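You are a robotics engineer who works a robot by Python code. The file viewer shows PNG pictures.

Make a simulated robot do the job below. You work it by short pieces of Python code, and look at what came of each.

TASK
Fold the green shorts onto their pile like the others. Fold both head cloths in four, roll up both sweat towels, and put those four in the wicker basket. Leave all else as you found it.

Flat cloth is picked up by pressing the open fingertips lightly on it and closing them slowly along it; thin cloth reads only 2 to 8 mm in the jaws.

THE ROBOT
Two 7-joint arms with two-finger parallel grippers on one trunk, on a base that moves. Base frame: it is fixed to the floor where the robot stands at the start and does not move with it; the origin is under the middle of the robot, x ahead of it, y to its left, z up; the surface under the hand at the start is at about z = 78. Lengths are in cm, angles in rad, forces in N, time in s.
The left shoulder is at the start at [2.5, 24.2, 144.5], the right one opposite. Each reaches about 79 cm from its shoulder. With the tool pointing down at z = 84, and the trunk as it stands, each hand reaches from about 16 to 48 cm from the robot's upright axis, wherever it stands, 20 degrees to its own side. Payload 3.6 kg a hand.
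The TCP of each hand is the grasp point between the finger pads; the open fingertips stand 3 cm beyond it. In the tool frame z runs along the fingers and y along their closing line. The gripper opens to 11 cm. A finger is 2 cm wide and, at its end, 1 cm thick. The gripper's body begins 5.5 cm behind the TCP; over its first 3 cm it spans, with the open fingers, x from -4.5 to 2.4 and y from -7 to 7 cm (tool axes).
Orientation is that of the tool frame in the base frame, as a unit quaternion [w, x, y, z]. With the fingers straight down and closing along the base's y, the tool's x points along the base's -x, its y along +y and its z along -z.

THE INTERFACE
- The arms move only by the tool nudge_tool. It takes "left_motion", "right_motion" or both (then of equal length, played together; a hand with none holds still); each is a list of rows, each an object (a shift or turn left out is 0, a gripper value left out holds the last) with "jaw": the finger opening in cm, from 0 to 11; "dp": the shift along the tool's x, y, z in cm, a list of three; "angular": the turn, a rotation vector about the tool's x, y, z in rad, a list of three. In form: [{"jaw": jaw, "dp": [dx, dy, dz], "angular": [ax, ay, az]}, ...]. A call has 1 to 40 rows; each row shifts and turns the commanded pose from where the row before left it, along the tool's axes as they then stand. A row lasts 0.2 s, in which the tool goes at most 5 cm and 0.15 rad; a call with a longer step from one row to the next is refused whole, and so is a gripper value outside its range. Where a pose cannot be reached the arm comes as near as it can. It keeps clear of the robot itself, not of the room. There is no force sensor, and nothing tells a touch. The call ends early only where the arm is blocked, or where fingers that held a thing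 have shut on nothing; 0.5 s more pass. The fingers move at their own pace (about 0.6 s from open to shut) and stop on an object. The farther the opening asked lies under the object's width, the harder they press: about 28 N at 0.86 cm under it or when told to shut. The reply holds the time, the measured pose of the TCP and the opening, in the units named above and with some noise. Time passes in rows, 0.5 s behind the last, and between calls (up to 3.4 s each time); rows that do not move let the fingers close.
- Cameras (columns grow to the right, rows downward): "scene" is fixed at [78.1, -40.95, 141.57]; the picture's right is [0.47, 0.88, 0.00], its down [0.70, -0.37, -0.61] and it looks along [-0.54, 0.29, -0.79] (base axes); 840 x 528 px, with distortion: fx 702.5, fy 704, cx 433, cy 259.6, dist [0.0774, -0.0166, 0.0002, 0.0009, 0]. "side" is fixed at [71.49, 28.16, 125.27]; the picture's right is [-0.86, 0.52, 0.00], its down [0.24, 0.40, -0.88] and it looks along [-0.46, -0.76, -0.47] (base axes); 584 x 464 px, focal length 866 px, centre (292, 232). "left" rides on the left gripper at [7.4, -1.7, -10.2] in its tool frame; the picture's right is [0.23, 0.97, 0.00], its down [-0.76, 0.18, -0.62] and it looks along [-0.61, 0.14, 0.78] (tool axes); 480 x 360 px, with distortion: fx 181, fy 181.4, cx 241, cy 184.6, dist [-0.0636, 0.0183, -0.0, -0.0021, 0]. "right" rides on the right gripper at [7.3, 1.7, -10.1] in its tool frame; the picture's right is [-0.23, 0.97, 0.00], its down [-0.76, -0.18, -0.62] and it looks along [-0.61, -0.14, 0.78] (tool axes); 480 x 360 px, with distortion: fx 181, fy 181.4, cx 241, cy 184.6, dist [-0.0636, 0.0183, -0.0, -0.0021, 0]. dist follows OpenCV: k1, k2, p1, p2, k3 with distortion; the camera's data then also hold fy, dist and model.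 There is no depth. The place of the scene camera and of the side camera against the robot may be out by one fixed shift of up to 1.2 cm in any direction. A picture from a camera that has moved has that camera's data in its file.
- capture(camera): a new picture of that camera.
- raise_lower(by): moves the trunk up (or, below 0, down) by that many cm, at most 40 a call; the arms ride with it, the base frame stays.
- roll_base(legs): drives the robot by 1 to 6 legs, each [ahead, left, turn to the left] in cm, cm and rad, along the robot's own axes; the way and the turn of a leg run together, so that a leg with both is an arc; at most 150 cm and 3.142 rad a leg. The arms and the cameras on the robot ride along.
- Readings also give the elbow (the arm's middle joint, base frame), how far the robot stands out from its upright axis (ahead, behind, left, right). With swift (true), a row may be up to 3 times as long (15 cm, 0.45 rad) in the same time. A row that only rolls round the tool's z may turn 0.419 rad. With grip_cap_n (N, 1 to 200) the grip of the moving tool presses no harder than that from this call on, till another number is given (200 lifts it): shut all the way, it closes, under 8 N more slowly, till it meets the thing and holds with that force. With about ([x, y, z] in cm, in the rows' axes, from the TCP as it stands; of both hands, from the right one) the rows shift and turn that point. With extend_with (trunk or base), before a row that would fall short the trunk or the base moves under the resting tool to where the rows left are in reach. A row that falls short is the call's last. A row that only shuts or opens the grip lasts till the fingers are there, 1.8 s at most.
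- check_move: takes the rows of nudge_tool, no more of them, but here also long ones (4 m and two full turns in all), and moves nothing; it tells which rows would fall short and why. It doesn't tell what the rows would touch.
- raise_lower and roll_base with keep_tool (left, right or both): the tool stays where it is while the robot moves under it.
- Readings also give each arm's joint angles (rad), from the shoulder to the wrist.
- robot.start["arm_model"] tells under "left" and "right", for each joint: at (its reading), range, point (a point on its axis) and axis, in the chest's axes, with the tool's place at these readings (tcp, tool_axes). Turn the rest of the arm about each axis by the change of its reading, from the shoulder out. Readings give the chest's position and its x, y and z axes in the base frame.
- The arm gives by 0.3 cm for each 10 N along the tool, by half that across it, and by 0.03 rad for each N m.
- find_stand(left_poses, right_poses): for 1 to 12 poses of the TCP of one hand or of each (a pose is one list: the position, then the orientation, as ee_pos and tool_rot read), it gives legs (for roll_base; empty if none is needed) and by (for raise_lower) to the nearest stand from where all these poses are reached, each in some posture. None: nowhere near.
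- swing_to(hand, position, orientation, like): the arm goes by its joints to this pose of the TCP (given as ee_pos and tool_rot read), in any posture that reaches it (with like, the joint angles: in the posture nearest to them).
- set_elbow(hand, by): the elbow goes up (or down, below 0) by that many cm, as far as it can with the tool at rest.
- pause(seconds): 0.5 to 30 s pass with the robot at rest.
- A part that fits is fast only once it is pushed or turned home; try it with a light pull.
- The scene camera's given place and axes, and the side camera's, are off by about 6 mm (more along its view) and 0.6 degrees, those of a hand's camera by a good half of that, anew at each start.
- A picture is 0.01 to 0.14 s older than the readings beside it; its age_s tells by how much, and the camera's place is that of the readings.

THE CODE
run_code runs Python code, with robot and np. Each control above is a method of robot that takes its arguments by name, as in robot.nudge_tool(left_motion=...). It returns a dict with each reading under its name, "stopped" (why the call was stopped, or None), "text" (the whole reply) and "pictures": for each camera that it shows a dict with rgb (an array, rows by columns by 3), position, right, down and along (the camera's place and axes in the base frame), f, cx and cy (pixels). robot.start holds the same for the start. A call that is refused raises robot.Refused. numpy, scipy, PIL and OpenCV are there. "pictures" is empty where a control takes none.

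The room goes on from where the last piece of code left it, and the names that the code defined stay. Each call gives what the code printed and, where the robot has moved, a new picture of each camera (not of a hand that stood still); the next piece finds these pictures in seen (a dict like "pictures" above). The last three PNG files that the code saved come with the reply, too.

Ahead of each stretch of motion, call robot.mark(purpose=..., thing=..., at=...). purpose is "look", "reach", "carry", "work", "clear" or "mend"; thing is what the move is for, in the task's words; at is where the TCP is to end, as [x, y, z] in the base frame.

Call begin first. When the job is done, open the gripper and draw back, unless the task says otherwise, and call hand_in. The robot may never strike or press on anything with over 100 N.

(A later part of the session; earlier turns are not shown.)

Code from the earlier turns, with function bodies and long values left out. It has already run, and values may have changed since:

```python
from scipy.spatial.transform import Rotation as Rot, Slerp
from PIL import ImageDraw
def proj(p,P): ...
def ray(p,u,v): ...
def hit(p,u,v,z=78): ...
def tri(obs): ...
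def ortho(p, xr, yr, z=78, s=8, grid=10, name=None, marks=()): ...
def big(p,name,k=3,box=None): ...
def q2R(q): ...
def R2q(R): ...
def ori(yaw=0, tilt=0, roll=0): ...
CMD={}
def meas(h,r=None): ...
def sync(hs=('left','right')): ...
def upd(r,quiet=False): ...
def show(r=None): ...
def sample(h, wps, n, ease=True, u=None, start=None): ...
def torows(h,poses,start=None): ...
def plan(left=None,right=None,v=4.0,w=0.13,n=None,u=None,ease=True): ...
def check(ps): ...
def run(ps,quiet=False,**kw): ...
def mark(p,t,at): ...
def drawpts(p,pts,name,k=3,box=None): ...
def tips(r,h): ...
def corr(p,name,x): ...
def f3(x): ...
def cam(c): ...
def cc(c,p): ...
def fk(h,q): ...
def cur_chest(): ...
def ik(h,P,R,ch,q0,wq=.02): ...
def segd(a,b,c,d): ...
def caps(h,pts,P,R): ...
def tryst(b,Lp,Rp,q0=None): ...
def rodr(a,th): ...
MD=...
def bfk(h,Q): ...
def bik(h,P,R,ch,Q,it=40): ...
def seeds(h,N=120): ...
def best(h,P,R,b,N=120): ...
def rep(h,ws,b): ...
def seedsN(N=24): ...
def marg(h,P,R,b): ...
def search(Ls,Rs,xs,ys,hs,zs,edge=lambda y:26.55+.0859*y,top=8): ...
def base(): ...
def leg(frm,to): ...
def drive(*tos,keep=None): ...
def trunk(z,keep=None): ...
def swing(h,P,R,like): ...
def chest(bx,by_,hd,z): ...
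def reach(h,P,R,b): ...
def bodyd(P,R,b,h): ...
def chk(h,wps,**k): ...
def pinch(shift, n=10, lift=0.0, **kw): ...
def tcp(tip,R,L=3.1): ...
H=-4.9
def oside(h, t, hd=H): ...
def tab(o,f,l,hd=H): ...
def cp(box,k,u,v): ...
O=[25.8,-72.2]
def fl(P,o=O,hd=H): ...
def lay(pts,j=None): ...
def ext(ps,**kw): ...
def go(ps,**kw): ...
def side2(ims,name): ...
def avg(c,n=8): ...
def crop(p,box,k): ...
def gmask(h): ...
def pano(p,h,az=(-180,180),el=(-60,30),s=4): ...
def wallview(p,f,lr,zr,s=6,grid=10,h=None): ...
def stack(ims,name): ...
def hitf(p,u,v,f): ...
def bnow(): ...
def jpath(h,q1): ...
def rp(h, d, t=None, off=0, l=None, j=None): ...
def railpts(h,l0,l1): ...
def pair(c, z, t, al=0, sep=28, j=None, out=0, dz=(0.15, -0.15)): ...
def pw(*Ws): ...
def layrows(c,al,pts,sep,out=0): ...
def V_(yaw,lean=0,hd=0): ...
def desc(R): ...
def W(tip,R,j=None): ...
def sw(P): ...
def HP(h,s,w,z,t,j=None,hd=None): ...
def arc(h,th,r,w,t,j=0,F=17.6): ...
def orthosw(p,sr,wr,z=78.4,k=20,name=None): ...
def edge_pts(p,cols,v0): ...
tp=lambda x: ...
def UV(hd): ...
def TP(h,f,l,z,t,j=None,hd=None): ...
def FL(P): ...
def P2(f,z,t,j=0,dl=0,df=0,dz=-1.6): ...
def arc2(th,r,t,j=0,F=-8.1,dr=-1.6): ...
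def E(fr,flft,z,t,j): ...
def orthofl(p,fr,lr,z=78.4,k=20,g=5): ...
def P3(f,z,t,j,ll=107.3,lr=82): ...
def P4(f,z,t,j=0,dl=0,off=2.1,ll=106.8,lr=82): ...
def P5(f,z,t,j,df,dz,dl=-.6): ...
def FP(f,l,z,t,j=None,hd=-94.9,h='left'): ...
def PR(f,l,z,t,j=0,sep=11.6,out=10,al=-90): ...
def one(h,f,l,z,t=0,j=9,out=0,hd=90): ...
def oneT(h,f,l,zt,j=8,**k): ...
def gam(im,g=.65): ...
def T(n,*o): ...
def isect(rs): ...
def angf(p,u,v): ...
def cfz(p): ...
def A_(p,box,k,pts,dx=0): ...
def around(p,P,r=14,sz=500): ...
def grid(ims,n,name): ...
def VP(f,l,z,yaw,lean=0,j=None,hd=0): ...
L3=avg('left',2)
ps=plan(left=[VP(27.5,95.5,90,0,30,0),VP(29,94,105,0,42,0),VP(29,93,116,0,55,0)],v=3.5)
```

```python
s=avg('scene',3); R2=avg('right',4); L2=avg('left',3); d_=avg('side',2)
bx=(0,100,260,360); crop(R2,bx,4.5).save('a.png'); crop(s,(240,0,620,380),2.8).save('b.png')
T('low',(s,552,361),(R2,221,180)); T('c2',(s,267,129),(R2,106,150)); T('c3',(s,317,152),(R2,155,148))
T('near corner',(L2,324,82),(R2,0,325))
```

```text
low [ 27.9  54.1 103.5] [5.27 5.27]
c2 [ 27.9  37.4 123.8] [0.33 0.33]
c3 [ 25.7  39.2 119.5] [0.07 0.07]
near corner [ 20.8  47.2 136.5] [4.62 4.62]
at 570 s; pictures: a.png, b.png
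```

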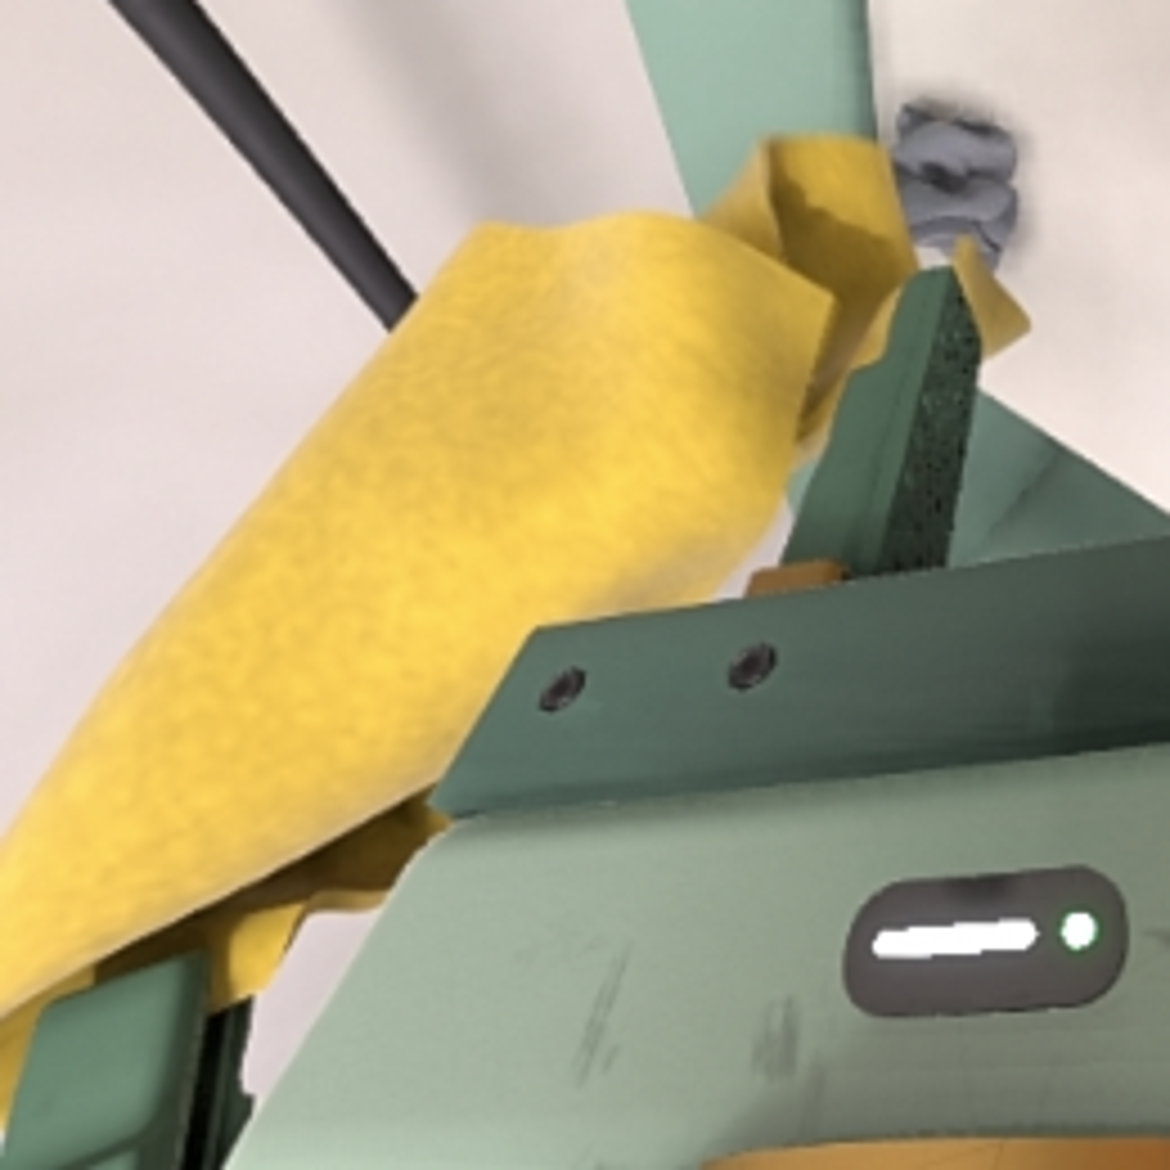

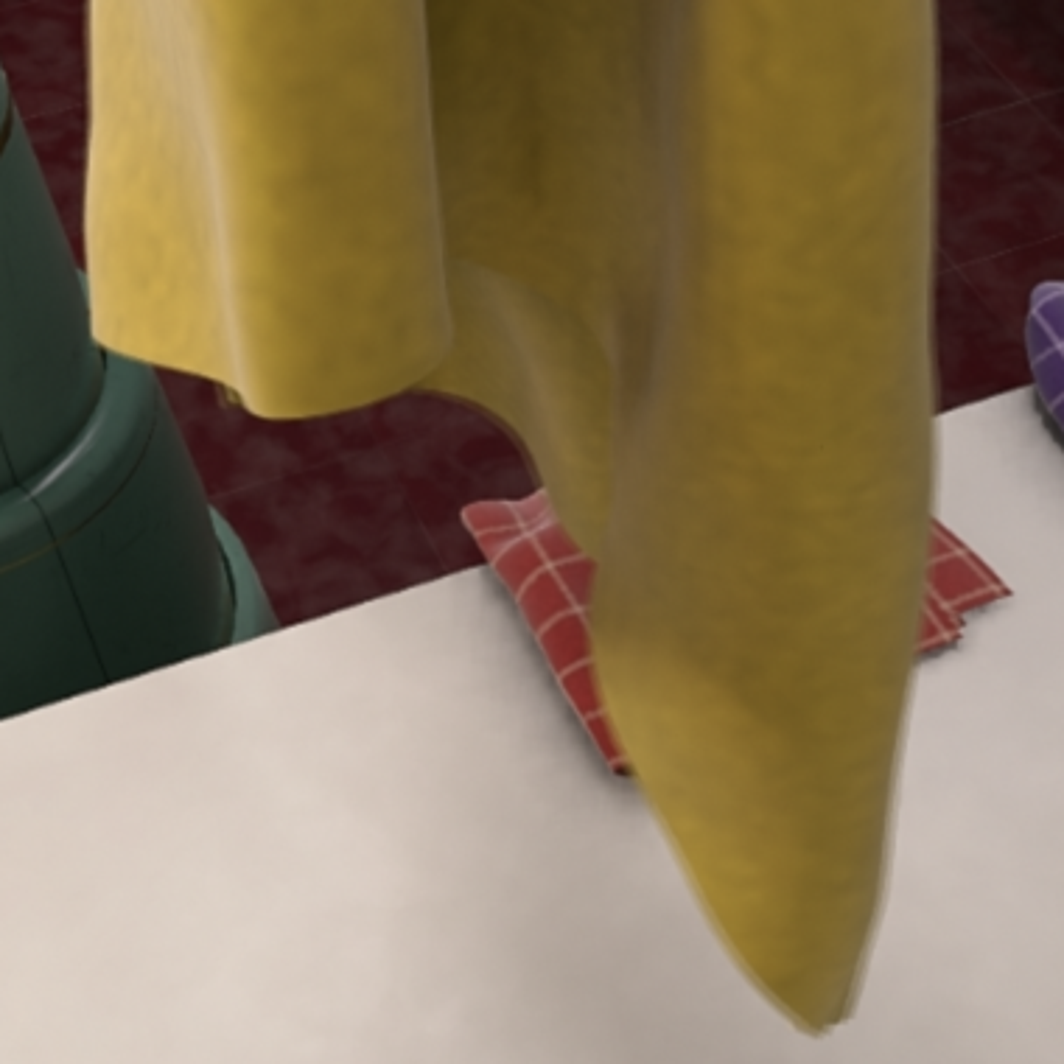

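```python
def epi(p,pts,q,box,k,name=None,tr=(8,90),base=None):
    im=base or crop(q,box,k); dr=ImageDraw.Draw(im)
    for (u,v),c in zip(pts,['red','cyan','lime','magenta','blue','white','orange']):
        d=ray(p,u,v); d=d/np.linalg.norm(d); t=np.linspace(*tr,200); P=p['position']+t[:,None]*d
        uv=proj(q,P); ok=uv[:,0]>-5000; w=(uv[ok]+.5-box[:2])*k
        if len(w)>1: dr.line([tuple(x) for x in w],fill=c)
    if name: im.save(name)
    return im
epi(s,[(552,361),(545,365),(533,369),(317,143),(452,195)],R2,bx,4.5,'a.png')
epi(R2,[(185,166),(229,172),(214,153),(171,131),(197,132)],s,(240,0,700,480),2.2,'b.png')
epi(R2,[(185,166),(229,172),(214,153),(171,131),(197,132)],d_,(0,0,584,464),1.5,'c.png')
```

```text
at 570 s; pictures: a.png, b.png, c.png
```

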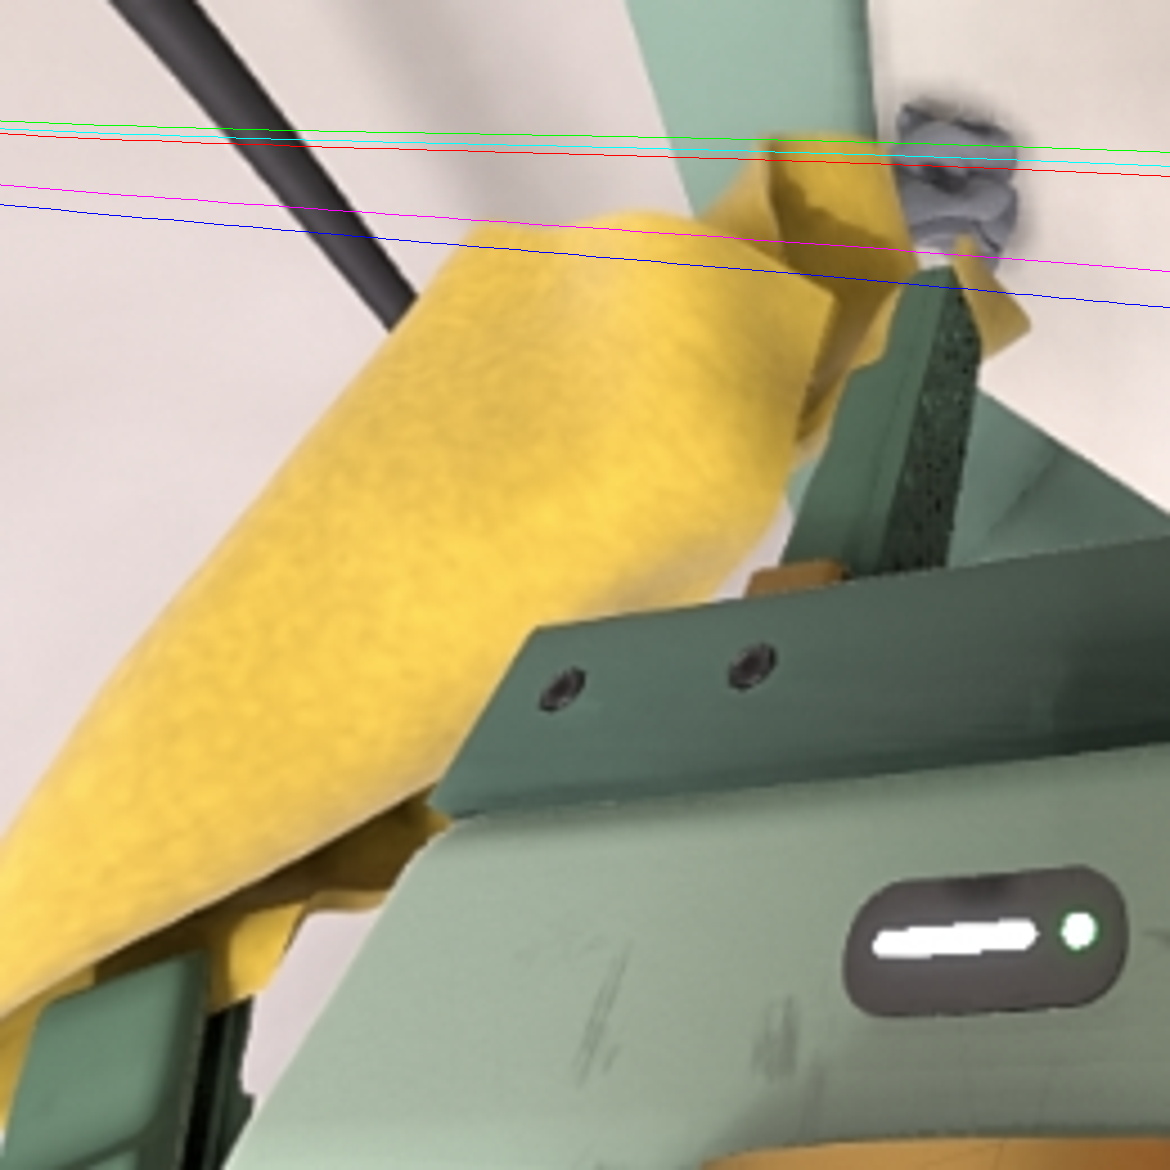

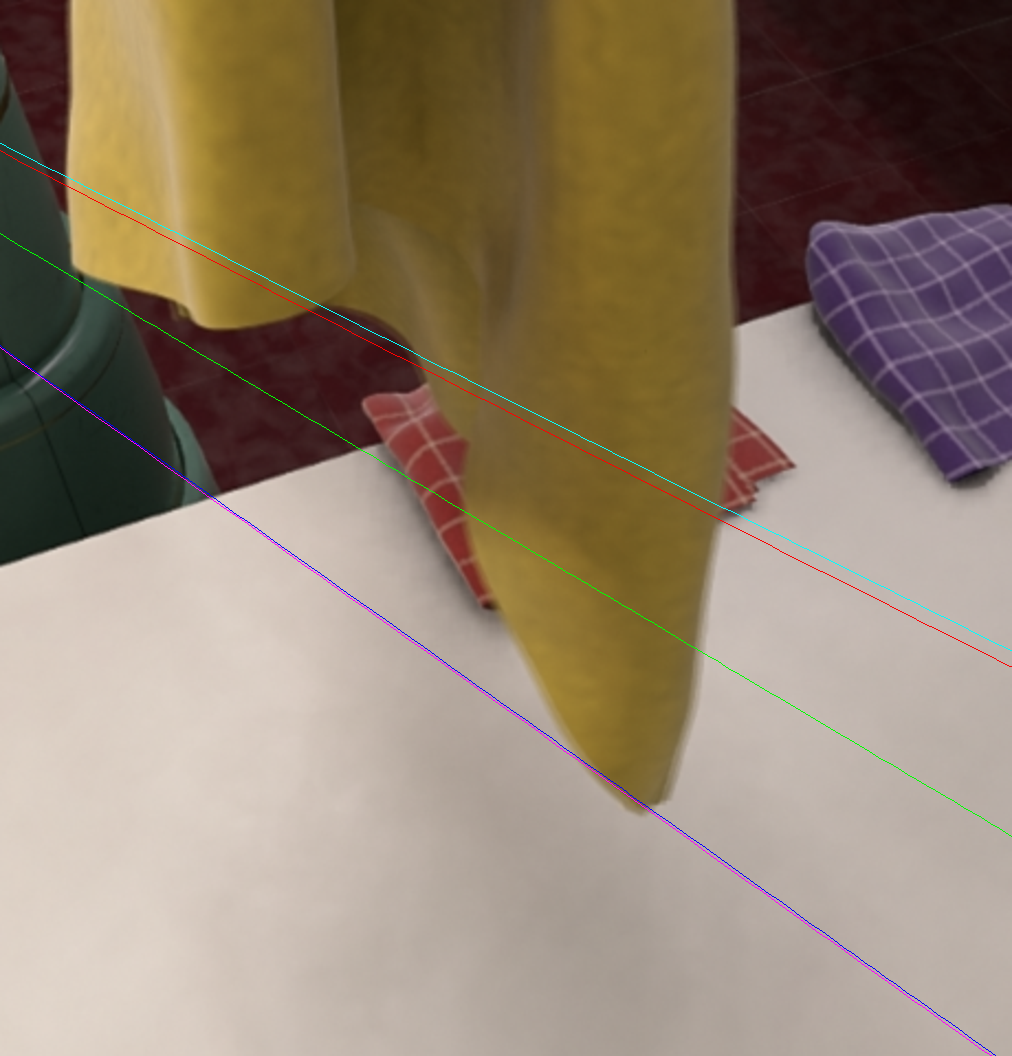

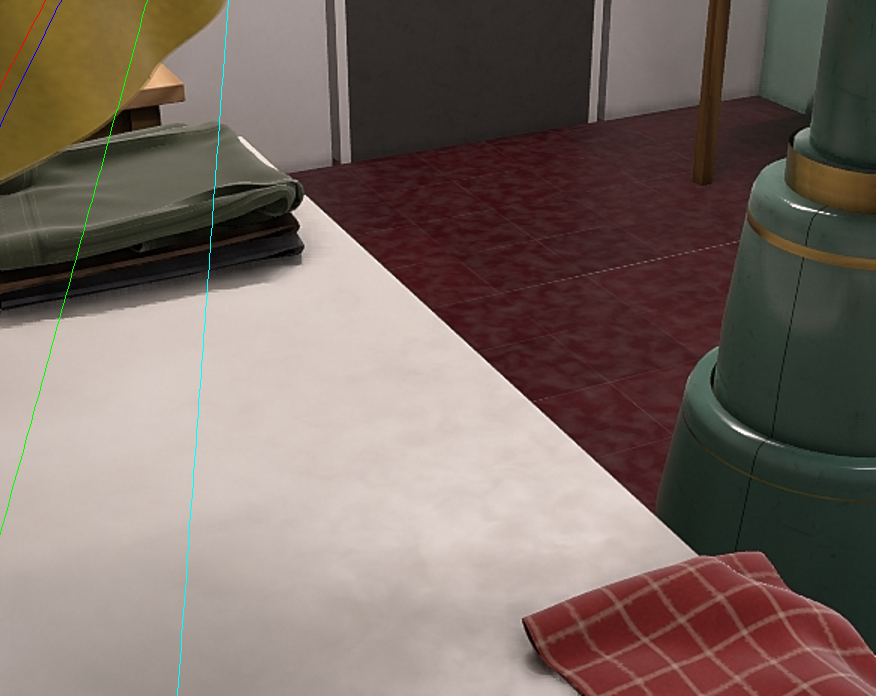

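```python
Gp=tp(meas('left'))
for n,o in [('C',((s,549,362),(R2,196.5,132))),('C alt',((s,545,365),(R2,171,131))),('D',((d_,152,-2),(R2,229,172)))]:
    X=T(n,*o); print('  dist',round(np.linalg.norm(X-Gp),1))
d=ray(R2,185,166); d/=np.linalg.norm(d)
for t in (14,16,18,20,22,24): X=R2['position']+t*d; print(t,FL(X),round(np.linalg.norm(X-Gp),1),np.round(proj(s,X[None])[0]),np.round(proj(L2,X[None])[0]))
d=ray(L2,324,82); d/=np.linalg.norm(d)
for t in (12,15,18,21): X=L2['position']+t*d; print(t,FL(X),round(np.linalg.norm(X-Gp),1),np.round(proj(R2,X[None])[0]))
big(L2,'a.png',4,(150,0,370,200))
```

```text
C [ 33.   48.8 104.9] [0.36 0.36]
  dist 35.8
C alt [ 35.2  46.8 109.8] [0.22 0.22]
  dist 31.7
D [ 19.   45.  112.2] [0. 0.]
  dist 27.1
14 [ 16.3  33.1 122.9] 21.4 [116.   4.] [-10000. -10000.]
16 [ 17.4  34.5 122.1] 21.0 [159.  26.] [-10000. -10000.]
18 [ 18.5  36.  121.2] 20.7 [200.  48.] [-10000. -10000.]
20 [ 19.6  37.4 120.3] 20.7 [240.  69.] [ 158. -173.]
22 [ 20.6  38.8 119.5] 20.8 [279.  89.] [ 191. -142.]
24 [ 21.7  40.3 118.6] 21.1 [317. 108.] [ 217. -120.]
12 [ 17.5  49.8 134.4] 8.3 [124. 315.]
15 [ 20.   50.6 132.9] 8.5 [124. 290.]
18 [ 22.5  51.4 131.4] 9.6 [124. 269.]
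21 [ 25.   52.1 130. ] 11.4 [124. 252.]
at 570 s; pictures: a.png
```

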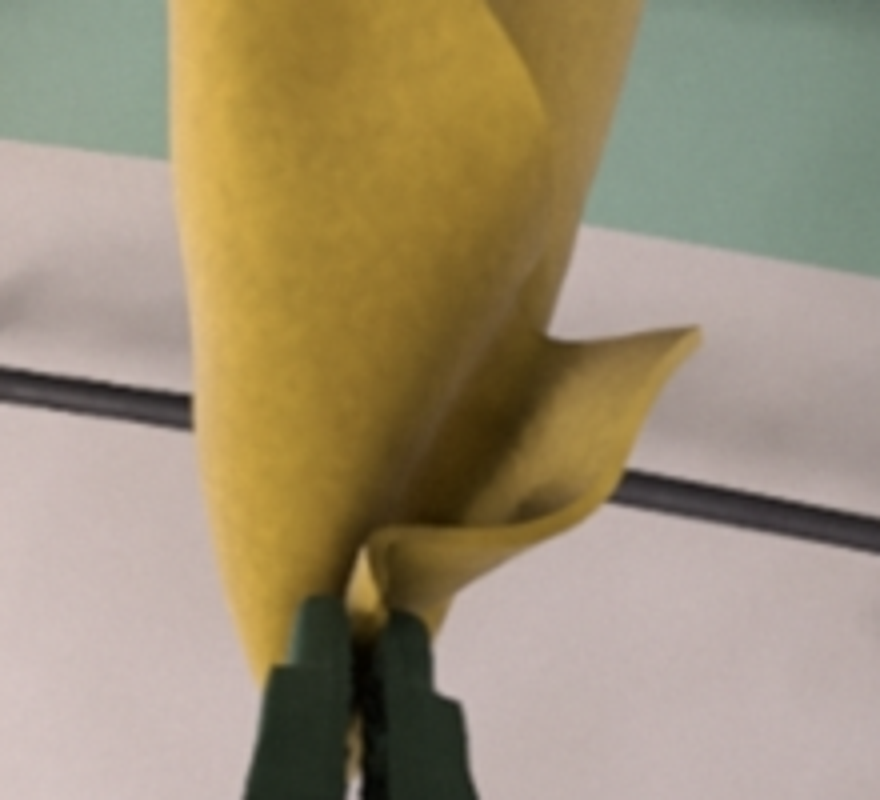

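```python
def SR(h,phi,tilt=0,yaw=0,hd=H):
    # hand points inward along the roll's axis; phi: camera direction, 0=up, + = forward; tilt: fingers down; yaw: fingers forward
    sg=1 if h=='left' else -1
    z=np.array([0,-sg,0.]); x=np.array([np.sin(np.radians(phi)),0,np.cos(np.radians(phi))]); R=Rot.from_matrix(np.c_[x,np.cross(z,x),z])
    return Rot.from_euler('z',hd+sg*yaw,degrees=True)*Rot.from_euler('x',sg*tilt,degrees=True)*R
def sols(h,P,R,b,N=300):
    ch=chest(b[0],b[1],np.radians(b[2]),b[3]); m=MD[h]; Q,e,pts=bik(h,P,R,ch,seeds(h,N)); ok=e<.2
    mg=np.minimum(Q-m['lo'],m['hi']-Q)[:,:6].min(1); ok&=mg>.08
    return Q[ok],pts[ok]
for tz,ah,z,tilt in [(125,42,81,20),(125,42,92,0),(112,42,92,0),(112,45,81,20),(112,35,100,0),(125,35,115,0)]:
    R=SR('left',0,tilt,0,0); P=tcp([ah,10,z],R); Q,pts=sols('left',P,R,(0,0,0,tz))
    print((tz,ah,z,tilt))
    for sg in(-1,1):
        i=np.where((Q[:,5]*sg>0)&(pts[:,3,2]>86))[0]
        if len(i):
            i=i[np.argsort(pts[i,3,2])]; 
            for j in i[[0,len(i)//2,-1]]: print('   ',sg,np.round(Q[j],2),'el',np.round(pts[j,3]))
```

```text
(125, 42, 81, 20)
    -1 [ 0.29  0.01  0.21  1.28  1.91 -2.14  2.13] el [14. 25. 95.]
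    -1 [ 0.45  0.58 -0.73  1.28  2.39 -1.28  1.73] el [ 17.  40. 100.]
    -1 [ 1.37  0.55 -2.48  1.28 -2.2  -1.03  0.67] el [ 31.  39. 114.]
    1 [ 0.29  0.03  0.18  1.28 -2.66  2.1  -2.46] el [14. 26. 95.]
    1 [ 0.32  0.4  -0.37  1.28 -1.89  1.56 -2.15] el [15. 35. 97.]
    1 [ 1.35  0.56 -2.45  1.28  0.35  1.02 -3.  ] el [ 31.  39. 114.]
(125, 42, 92, 0)
    -1 [ 0.28  0.01  0.25  1.41  2.37 -2.29  2.41] el [14. 25. 95.]
    -1 [ 0.34  0.53 -0.45  1.41  2.64 -1.52  1.86] el [15. 39. 99.]
    -1 [ 1.4   0.7  -2.34  1.41 -2.14 -1.31  0.79] el [ 29.  43. 116.]
    1 [ 0.28  0.04  0.21  1.41 -2.37  2.24 -2.36] el [14. 26. 95.]
    1 [ 0.3   0.44 -0.31  1.41 -1.57  1.63 -2.15] el [14. 37. 97.]
    1 [ 1.13  0.81 -1.87  1.41 -0.09  1.19 -2.8 ] el [ 25.  45. 112.]
(112, 42, 92, 0)
    -1 [ 0.34  0.62 -0.26  1.89  2.52 -1.39  2.25] el [15. 42. 87.]
    -1 [ 0.54  0.91 -0.65  1.89  2.77 -1.08  1.89] el [18. 48. 93.]
    -1 [-1.06  2.47  0.32  1.89 -1.8  -1.33  0.64] el [ 33.  43. 117.]
    1 [ 0.33  0.59 -0.23  1.89 -1.46  1.44 -1.67] el [15. 41. 86.]
    1 [ 0.59  0.94 -0.73  1.89 -0.88  1.04 -1.88] el [18. 48. 94.]
    1 [ 1.79  0.98 -2.3   1.89  0.24  1.   -2.8 ] el [ 27.  49. 110.]
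(112, 45, 81, 20)
    -1 [ 0.43  0.55 -0.35  1.7   2.2  -1.53  2.32] el [18. 40. 86.]
    -1 [ 0.61  0.79 -0.72  1.7   2.36 -1.18  2.09] el [20. 45. 91.]
    -1 [ 1.75  0.8  -2.39  1.7  -2.54 -0.79  0.89] el [ 31.  45. 110.]
    1 [ 0.44  0.59 -0.39  1.7  -1.78  1.48 -1.71] el [18. 41. 87.]
    1 [ 0.79  0.89 -1.02  1.7  -1.16  1.01 -1.76] el [22. 47. 95.]
    1 [ 1.81  0.76 -2.49  1.7   0.31  0.82 -2.76] el [ 32.  44. 111.]
(112, 35, 100, 0)
    -1 [ 0.2   0.62 -0.02  2.29  2.44 -1.38  2.59] el [12. 42. 86.]
    -1 [ 0.36  1.1  -0.42  2.29  2.72 -0.88  2.02] el [14. 51. 97.]
    -1 [-0.66  2.45  0.07  2.29 -1.74 -1.29  0.53] el [ 28.  44. 126.]
    1 [ 0.2   0.62 -0.02  2.29 -1.48  1.38 -1.33] el [12. 42. 86.]
    1 [ 0.53  1.21 -0.66  2.29 -0.66  0.79 -1.75] el [ 15.  53. 101.]
    1 [-0.66  2.47  0.06  2.29  0.69  1.31  2.93] el [ 28.  44. 126.]
(125, 35, 115, 0)
    -1 [ 0.33  0.    0.29  2.23  2.57 -2.26 -3.  ] el [15. 25. 95.]
    -1 [ 0.27  0.74 -0.14  2.23  2.49 -1.25  2.53] el [ 12.  45. 102.]
    -1 [-0.71  2.34  0.18  2.23 -1.87 -1.18  0.68] el [ 24.  46. 138.]
    1 [ 0.32  0.05  0.26  2.23 -2.13  2.18 -1.45] el [15. 26. 95.]
    1 [ 0.25  0.61 -0.06  2.23 -1.48  1.39 -1.28] el [ 12.  42. 100.]
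    1 [-0.85  2.09  0.45  2.23  0.43  0.93 -2.78] el [ 21.  51. 132.]
at 570 s; pictures: none, as the robot has not moved
```

```python
def curvematch(p,cp_,q,cq,n=60):
    def dens(c):
        c=np.array(c,float); d=np.r_[0,np.cumsum(np.linalg.norm(np.diff(c,axis=0),axis=1))]; t=np.linspace(0,d[-1],n*4); return np.c_[np.interp(t,d,c[:,0]),np.interp(t,d,c[:,1])]
    Q=dens(cq); out=[]
    for u,v in cp_:
        rs=[tri([(p,u,v),(q,a,b)]) for a,b in Q]; e=np.array([r[1][0] for r in rs])
        ids=[i for i in range(len(e)) if e[i]<.35 and e[i]<=e[max(i-1,0)] and e[i]<=e[min(i+1,len(e)-1)]]
        print((round(u),round(v)),[(FL(rs[i][0]).tolist(),round(e[i],2)) for i in ids])
bL=(150,0)
eL=[cp(bL,4,*x) for x in [(375,520),(430,420),(490,335),(545,250),(548,130),(520,60),(487,2)]]
eR=[cp(bx,4.5,*x) for x in [(0,1015),(200,910),(430,795),(600,690),(735,585),(790,480),(812,380),(833,297)]]
curvematch(L2,eL,R2,eR)
bs=(240,0)
eS=[cp(bs,2.8,*x) for x in [(97,345),(160,365),(220,385),(250,412),(290,419),(350,412),(415,388),(450,345)]]
eR2=[cp(bx,4.5,*x) for x in [(833,297),(770,258),(700,222),(640,212),(590,218),(540,229),(478,226)]]
print(); curvematch(s,eS,R2,eR2)
```

```text
(243, 130) [([22.8, 45.5, 136.4], np.float64(0.01))]
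(257, 104) [([22.4, 46.3, 134.3], np.float64(0.01))]
(272, 83) [([22.2, 47.2, 132.5], np.float64(0.01))]
(286, 62) [([22.1, 47.9, 130.7], np.float64(0.01))]
(286, 32) [([21.4, 47.5, 128.8], np.float64(0.02))]
(280, 14) [([20.9, 46.8, 128.0], np.float64(0.02))]
(271, 0) [([20.5, 46.0, 127.5], np.float64(0.01))]

(274, 123) [([23.9, 37.9, 120.3], np.float64(0.0)), ([26.3, 37.6, 122.3], np.float64(0.0))]
(297, 130) [([24.0, 38.8, 119.7], np.float64(0.0)), ([27.4, 38.3, 122.7], np.float64(0.0))]
(318, 137) [([24.3, 39.6, 119.1], np.float64(0.0)), ([29.3, 38.7, 123.6], np.float64(0.03))]
(329, 147) [([24.9, 39.9, 119.0], np.float64(0.0)), ([28.6, 39.2, 122.4], np.float64(0.0))]
(343, 149) [([24.9, 40.6, 118.5], np.float64(0.0)), ([30.1, 39.4, 123.4], np.float64(0.07))]
(364, 147) [([24.3, 41.8, 117.7], np.float64(0.0)), ([30.5, 40.0, 123.4], np.float64(0.31))]
(388, 138) [([23.7, 43.1, 117.1], np.float64(0.18))]
(400, 123) []
at 570 s; pictures: none, as the robot has not moved
```

```python
RH=Rot.from_euler('z',H,degrees=True)
def TF(p): return np.r_[tab(O,p[0],p[1]),p[2]]
def RZX(z,x):
    z=np.array(z,float); z/=np.linalg.norm(z); x=np.array(x,float); x-=z*(x@z); x/=np.linalg.norm(x)
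    return RH*Rot.from_matrix(np.c_[x,np.cross(z,x),z])
e1=np.array([.92,-.1,.37]); e2=np.array([-.05,.62,.78]); RBg=RZX(e1,-e2)
Bc=np.array([21,39.2,119.3]); pre=TF(Bc)-RBg.apply([1.8,0,6])
def listsol(h,P,R,b,zmin=86):
    Q,pts=sols(h,P,R,b)
    for sg in(-1,1):
        i=np.where((Q[:,5]*sg>0)&(pts[:,3,2]>zmin))[0]
        if len(i):
            i=i[np.argsort(pts[i,3,2])]
            for j in i[np.linspace(0,len(i)-1,5).astype(int)]: print('   ',sg,np.round(Q[j],2),'el',FL(pts[j,3]))
    return Q,pts
Q,pts=listsol('right',tcp(pre,RBg),RBg,bnow())
print('inward, camera up'); Rr=SR('right',0,0,15); _=listsol('right',tcp(TF([12,36,130]),Rr),Rr,bnow())
```

```text
-1 [ 0.12 -0.09 -0.71  1.27 -1.59 -1.51  1.64] el [-18.9  18.7 117.5]
    -1 [ 0.04 -0.2  -0.53  1.27 -1.86 -1.35  1.66] el [-21.9  20.7 117.7]
    -1 [ 0.28  0.05 -1.02  1.27 -1.16 -1.79  1.69] el [-13.6  16.6 118.2]
    -1 [ 0.42  0.11 -1.25  1.27 -0.83 -2.03  1.8 ] el [ -9.7  16.2 119.6]
    -1 [ 0.79  0.12 -1.83  1.27  0.24 -2.75  2.45] el [ -1.9  18.7 125.2]
    1 [ 0.12 -0.09 -0.72  1.28  0.68  1.51 -2.38] el [-18.8  18.6 117.5]
    1 [ 0.03 -0.22 -0.51  1.28  0.49  1.33 -2.22] el [-22.3  21.  117.8]
    1 [ 0.35  0.08 -1.13  1.28  0.91  1.91 -2.63] el [-11.6  16.3 118.8]
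    1 [ 0.47  0.13 -1.32  1.27  0.98  2.11 -2.73] el [ -8.5  16.2 120.1]
    1 [ 0.75  0.13 -1.77  1.27  1.03  2.64 -3.  ] el [ -2.6  18.1 124.4]
inward, camera up
    -1 [ 0.02  0.    0.27  2.14  1.83 -1.53  2.62] el [-19.4  12.5 116.7]
    -1 [-0.04  0.51 -0.05  2.14  1.84 -0.86  2.45] el [-15.9  -1.3 120.5]
    -1 [ 0.17  1.01 -0.53  2.14  2.38 -0.24  1.81] el [ -8.8 -10.  130.7]
    -1 [ 0.65  1.21 -1.16  2.14 -2.19 -0.26  0.23] el [ -4.4 -11.1 137.7]
    -1 [ 1.22  1.22 -1.81  2.14 -1.74 -0.48 -0.02] el [ -1.4 -10.3 142.5]
    1 [ 0.02  0.    0.27  2.14 -2.21  1.53 -1.41] el [-19.4  12.5 116.7]
    1 [-0.04  0.39  0.03  2.14 -1.86  1.01 -1.19] el [-17.1   1.6 119. ]
    1 [ 0.18  1.02 -0.56  2.14 -0.8   0.23 -1.51] el [ -8.6 -10.2 131.1]
    1 [ 0.51  1.18 -0.98  2.14  0.57  0.21 -2.78] el [ -5.3 -11.1 136.2]
    1 [ 1.58  1.16 -2.24  2.14  1.25  0.66  2.76] el [  0.6  -8.8 146. ]
at 570 s; pictures: none, as the robot has not moved
```

```python
pre=TF(Bc)-RBg.apply([1.7,0,6.5]); print(FL(pre))
mark('reach','yellow sweat towel',tcp(TF(Bc)+RBg.apply([-1.7,0,6]),RBg))
Rm=Slerp([0,1],Rot.concatenate([CMD['right'][1],RBg]))(.55)
ps=plan(right=[W(TF([12,37,116.5]),Rm,4.8),W(pre,RBg,5)],v=4,w=.14); print(len(ps['right']))
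r=go(ps)
R3=avg('right',3); s=cam('scene'); big(R3,'a.png',3.5,(80,0,400,260))
```

```text
[ 14.6  41.  118.1]
15
every row is in reach
t 573.2 stopped None base [-4.27, -35.33, 0.262] chest [-4.26, -35.12, 147.95] trunk [-59.3, 17.0] out [58.0, 32.0, 31.0, 31.0]
  left [ 50.1  -28.06 140.81] err [ 0.05  0.08 -0.01] 0.0 jaw 0.48 q [1.073, -0.024, -0.803, 1.62, 0.927, -1.738, 1.04] el [19.3, -6.69, 134.59]
  right [ 41.02 -31.98 117.  ] err [-0.02  0.11  0.03] 0.003 jaw 5.04 q [0.351, 0.082, -1.136, 1.264, -0.99, -1.915, 1.752] el [15.1, -54.8, 118.9]
at 573 s; pictures: scene, right, side, a.png
```

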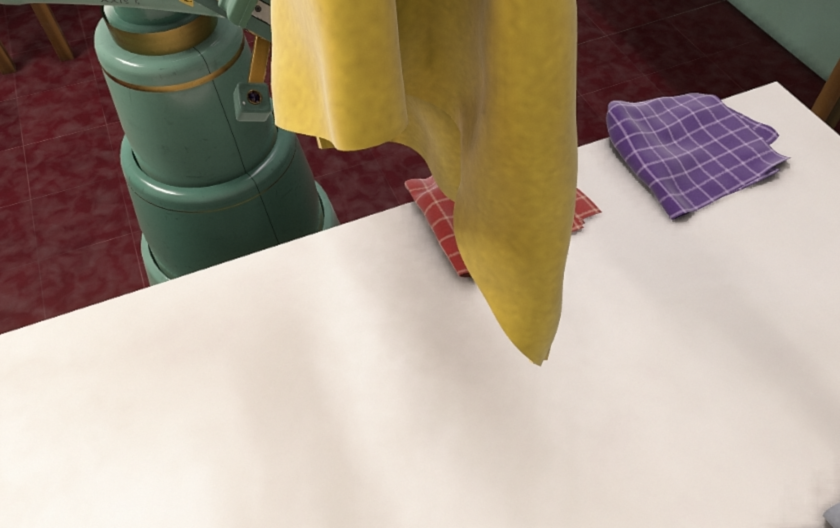

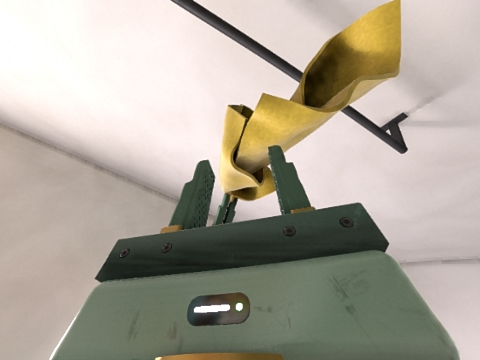

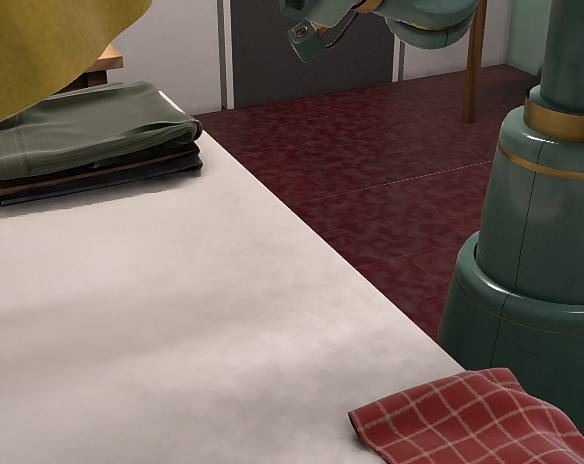

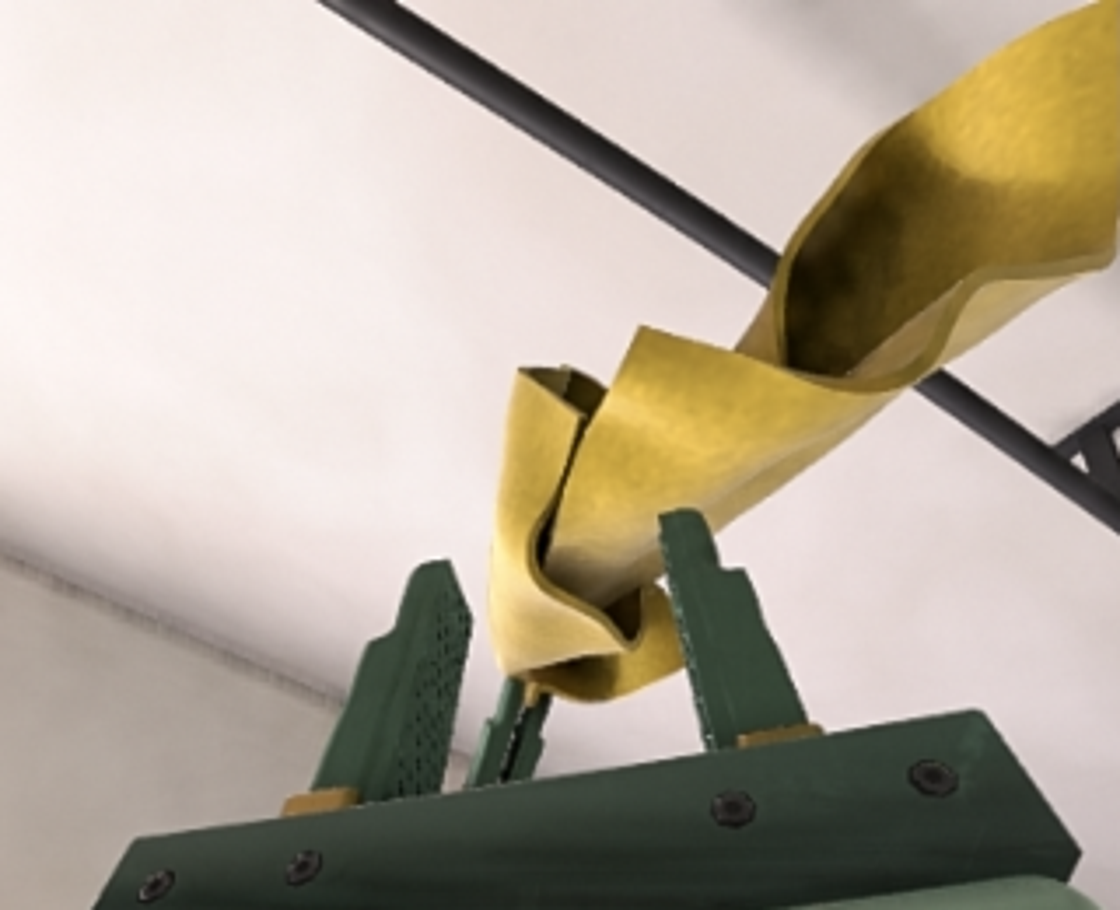

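```python
b3=(80,0)
XB=T('B',(R3,*cp(b3,3.5,585,417)),(R2,*cp(bx,4.5,833,297)))
XD=T('D',(R3,*cp(b3,3.5,642,327)),(R2,*cp(bx,4.5,1030,325)))
T('D side',(R3,*cp(b3,3.5,642,327)),(d_,152,-2))
print('hem BC'); curvematch(R3,[cp(b3,3.5,*x) for x in [(585,417),(555,395),(521,371),(545,369),(566,367)]],R2,eR2)
print('hem BG'); curvematch(R3,[cp(b3,3.5,*x) for x in [(572,450),(556,490),(533,545),(540,580),(590,610),(630,645)]],R2,eR)
print('hem DC'); curvematch(R3,[cp(b3,3.5,*x) for x in [(642,327),(735,352),(800,375),(880,388),(935,362),(965,280),(1100,262)]],s,[(552,361),(565,310),(577,200),(577,100)])
crop(R3,(205,90,285,200),10).save('a.png')
```

```text
B [ 21.5  40.2 118.8] [0.21 0.21]
D [ 17.9  40.8 114.3] [0.99 0.99]
D side [ 17.   40.  111.9] [0.97 0.97]
hem BC
(247, 119) [([21.5, 40.2, 118.8], np.float64(0.21))]
(238, 112) [([22.0, 39.2, 119.3], np.float64(0.0))]
(228, 106) [([23.6, 37.8, 120.3], np.float64(0.0)), ([26.4, 37.7, 122.3], np.float64(0.0))]
(235, 105) [([23.8, 38.5, 119.8], np.float64(0.0)), ([27.7, 38.5, 122.6], np.float64(0.0))]
(241, 104) [([23.8, 39.1, 119.4], np.float64(0.0)), ([29.9, 39.2, 123.5], np.float64(0.05))]
hem BG
(243, 128) [([20.9, 40.4, 119.9], np.float64(0.01))]
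(238, 140) [([20.1, 40.6, 121.1], np.float64(0.03))]
(232, 155) [([19.0, 40.8, 122.8], np.float64(0.01))]
(234, 165) [([18.7, 41.6, 124.0], np.float64(0.0))]
(248, 174) [([19.3, 44.0, 125.0], np.float64(0.02))]
(260, 184) [([21.3, 47.3, 128.5], np.float64(0.01))]
hem DC
(263, 93) [([40.9, 42.4, 126.1], np.float64(0.01))]
(290, 100) [([35.6, 46.5, 121.8], np.float64(0.0))]
(308, 107) [([32.5, 48.8, 119.5], np.float64(0.0))]
(331, 110) [([29.8, 50.7, 116.9], np.float64(0.01))]
(347, 103) [([29.4, 51.4, 114.8], np.float64(0.01))]
(355, 80) [([30.9, 50.5, 112.6], np.float64(0.0))]
(394, 74) [([28.7, 52.3, 109.6], np.float64(0.01))]
at 573 s; pictures: a.png
```

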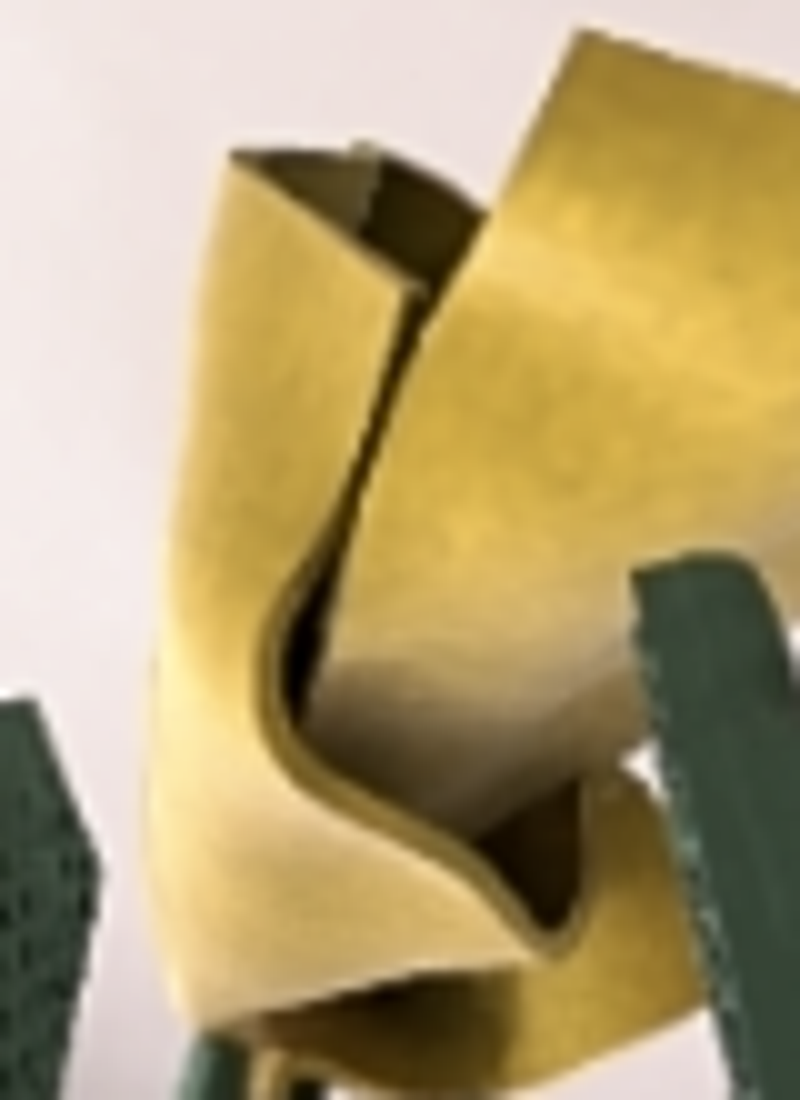

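```python
T('D2',(R3,*cp(b3,3.5,642,327)),(R2,*cp(bx,4.5,965,238)))
T('D3',(R3,*cp(b3,3.5,642,327)),(s,319,146))
print('hem DC vs R2'); curvematch(R3,[cp(b3,3.5,*x) for x in [(642,327),(690,340),(735,352),(800,375),(880,388),(935,362)]],R2,[cp(bx,4.5,*x) for x in [(965,238),(1000,285),(1030,325),(985,358)]])
d_=cam('side')
print('hem DC vs side'); curvematch(R3,[cp(b3,3.5,*x) for x in [(642,327),(690,340),(735,352),(800,375),(880,388),(935,362),(965,280),(1100,262)]],d_,[(152,0),(130,22),(110,40),(88,72),(50,100),(0,122)])
epi(R3,[cp(b3,3.5,*x) for x in [(642,327),(600,400),(560,500)]],s,(240,0,500,260),4,'a.png')
```

```text
D2 [ 20.3  40.1 114.6] [0.22 0.22]
D3 [ 20.3  40.3 114.8] [0. 0.]
hem DC vs R2
(263, 93) [([19.8, 40.2, 114.6], np.float64(0.0))]
(277, 97) [([19.6, 41.4, 114.1], np.float64(0.0))]
(290, 100) [([19.3, 42.4, 113.6], np.float64(0.0))]
(308, 107) [([18.8, 43.8, 113.0], np.float64(0.0))]
(331, 110) [([19.7, 45.9, 112.6], np.float64(0.0))]
(347, 103) [([19.9, 46.5, 111.5], np.float64(0.0))]
hem DC vs side
(263, 93) []
(277, 97) []
(290, 100) []
(308, 107) []
(331, 110) [([19.2, 45.7, 112.3], np.float64(0.06))]
(347, 103) [([20.6, 46.9, 111.8], np.float64(0.01))]
(355, 80) [([22.2, 46.6, 110.5], np.float64(0.01))]
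(394, 74) [([25.8, 50.7, 109.2], np.float64(0.0))]
at 573 s; pictures: a.png
```

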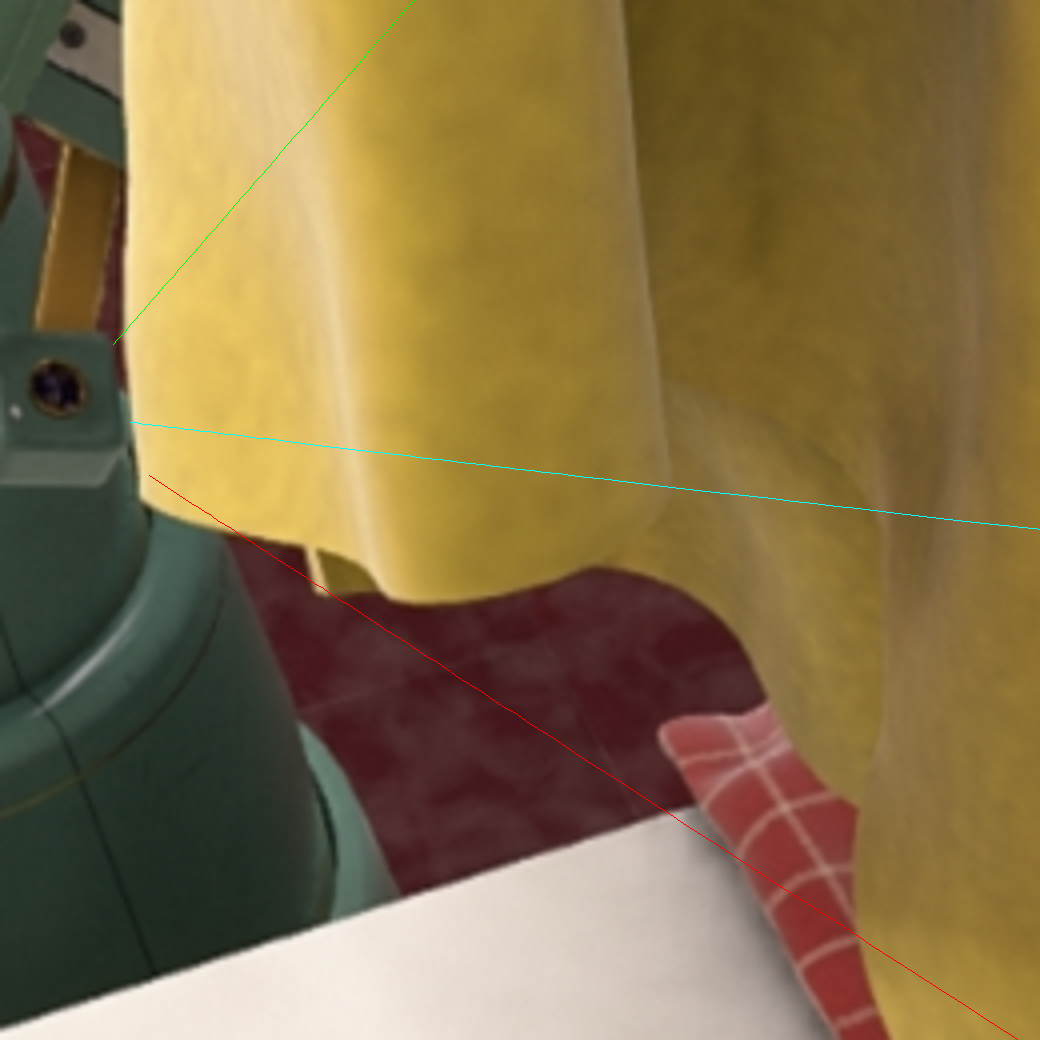

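```python
Dc=np.array([20.1,40.2,114.65]); RDg=RZX((-.1,.93,-.35),(-.3,-.3,-.9))
preD=TF(Dc)+RDg.apply([-1.7,0,-3.5]); gD=TF(Dc)+RDg.apply([-1.7,0,5.5]); print(FL(preD),FL(gD))
Q,pts=listsol('right',tcp(preD,RDg),RDg,bnow())
Rm=Slerp([0,1],Rot.concatenate([CMD['right'][1],RDg]))(.5)
wp=[W(TF([15,36.5,117.8]),Rm,4.5),W(preD,RDg,4.2)]
def chk(h,wps):
    ps={h:[(w[0],w[1],w[2] or 0) for w in wps]}; r=robot.check_move(**{h+'_motion':torows(h,ps[h])}); print(r['text'])
hd=H+20
cen=lambda z: np.r_[base()[:2]+Rot.from_euler('z',hd,degrees=True).apply([42,-9,0])[:2],z]
chk('right',wp+[W(gD,RDg,0),W(gD,SR('right',90,10,0,hd),0),W(cen(120),SR('right',0,0,0,hd),0)]+[W(cen(118),SR('right',ph,0,0,hd),0) for ph in (60,120,180,240,300,330)])
```

```text
[ 21.   37.6 117.4] [ 20.   45.9 114.2]
    -1 [ 0.48  0.14  0.19  1.3   1.91 -1.99 -0.36] el [ -5.4  13.5 121.7]
    -1 [ 0.57 -0.09  0.53  1.3   1.79 -2.37 -0.26] el [ -5.5  20.  122.8]
    -1 [ 0.53  0.55 -0.43  1.3   2.22 -1.4  -0.61] el [ -2.4   3.4 125.7]
    -1 [ 0.63  0.68 -0.69  1.3   2.38 -1.21 -0.74] el [ -0.7   1.  128.5]
    -1 [ 1.57 -0.21  2.4   1.3  -0.29 -2.2  -1.48] el [  5.   27.  145.3]
    1 [ 0.48  0.13  0.19  1.3  -2.55  2.    1.46] el [ -5.4  13.5 121.7]
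    1 [ 0.48  0.4  -0.18  1.3  -2.02  1.61  1.68] el [ -3.9   6.8 123.4]
    1 [ 0.68  0.72 -0.81  1.3  -1.3   1.14  1.72] el [  0.    0.2 129.8]
    1 [ 1.05  0.84 -1.48  1.3  -0.63  0.9   1.48] el [  3.5  -0.9 136.6]
    1 [ 1.58  0.68 -2.43  1.3   0.35  0.96  0.85] el [  7.6   3.8 145.7]
every row is in reach
at 573 s; pictures: scene, side
```

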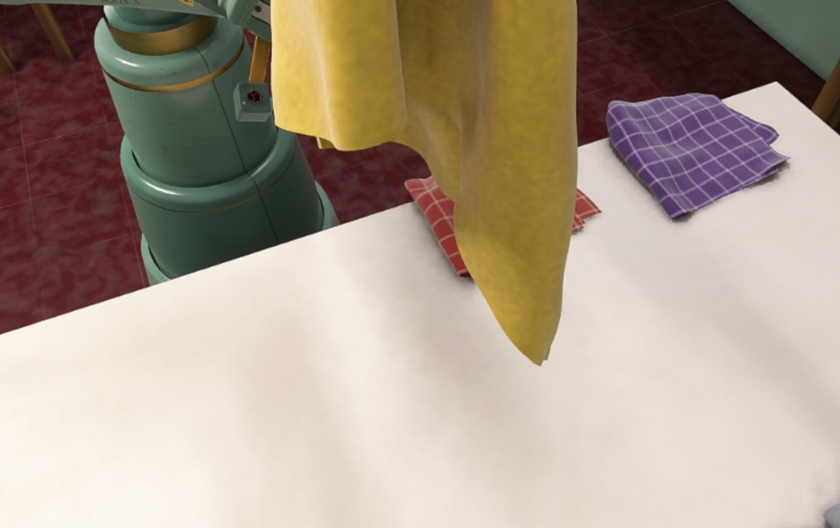

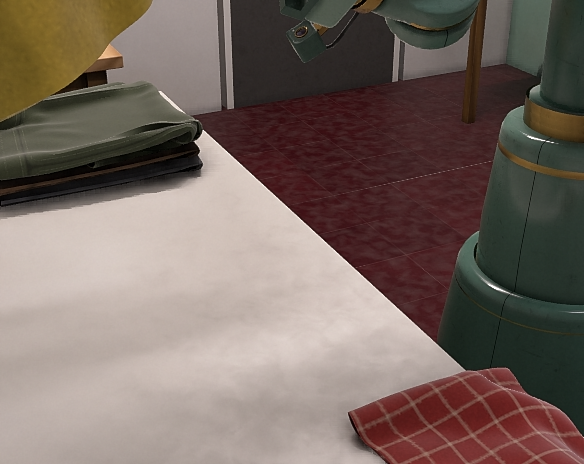

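```python
mark('reach','yellow sweat towel',tcp(gD,RDg))
wp=[W(TF([15.5,36.3,117.3]),Rm,4.5),W(TF(Dc)+RDg.apply([-1.6,0,-3.2]),RDg,4.2)]
ps=plan(right=wp,v=4,w=.14); print(len(ps['right'])); r=go(ps)
R4=avg('right',3); s=cam('scene'); big(R4,'a.png',3.5,(80,0,400,260))
```

```text
18
every row is in reach
t 577.3 stopped None base [-4.27, -35.33, 0.262] chest [-4.27, -35.14, 147.88] trunk [-59.3, 17.0] out [58.0, 32.0, 31.0, 52.0]
  left [ 50.11 -28.1  140.8 ] err [ 0.06  0.04 -0.02] 0.0 jaw 0.48 q [1.073, -0.024, -0.801, 1.62, 0.929, -1.74, 1.04] el [19.41, -6.68, 134.6]
  right [ 49.9  -39.21 118.3 ] err [-0.01  0.01  0.03] 0.007 jaw 4.13 q [1.236, 0.819, -1.791, 1.281, -0.311, 0.867, 1.299] el [30.3, -72.4, 139.4]
at 577 s; pictures: scene, right, side, a.png
```

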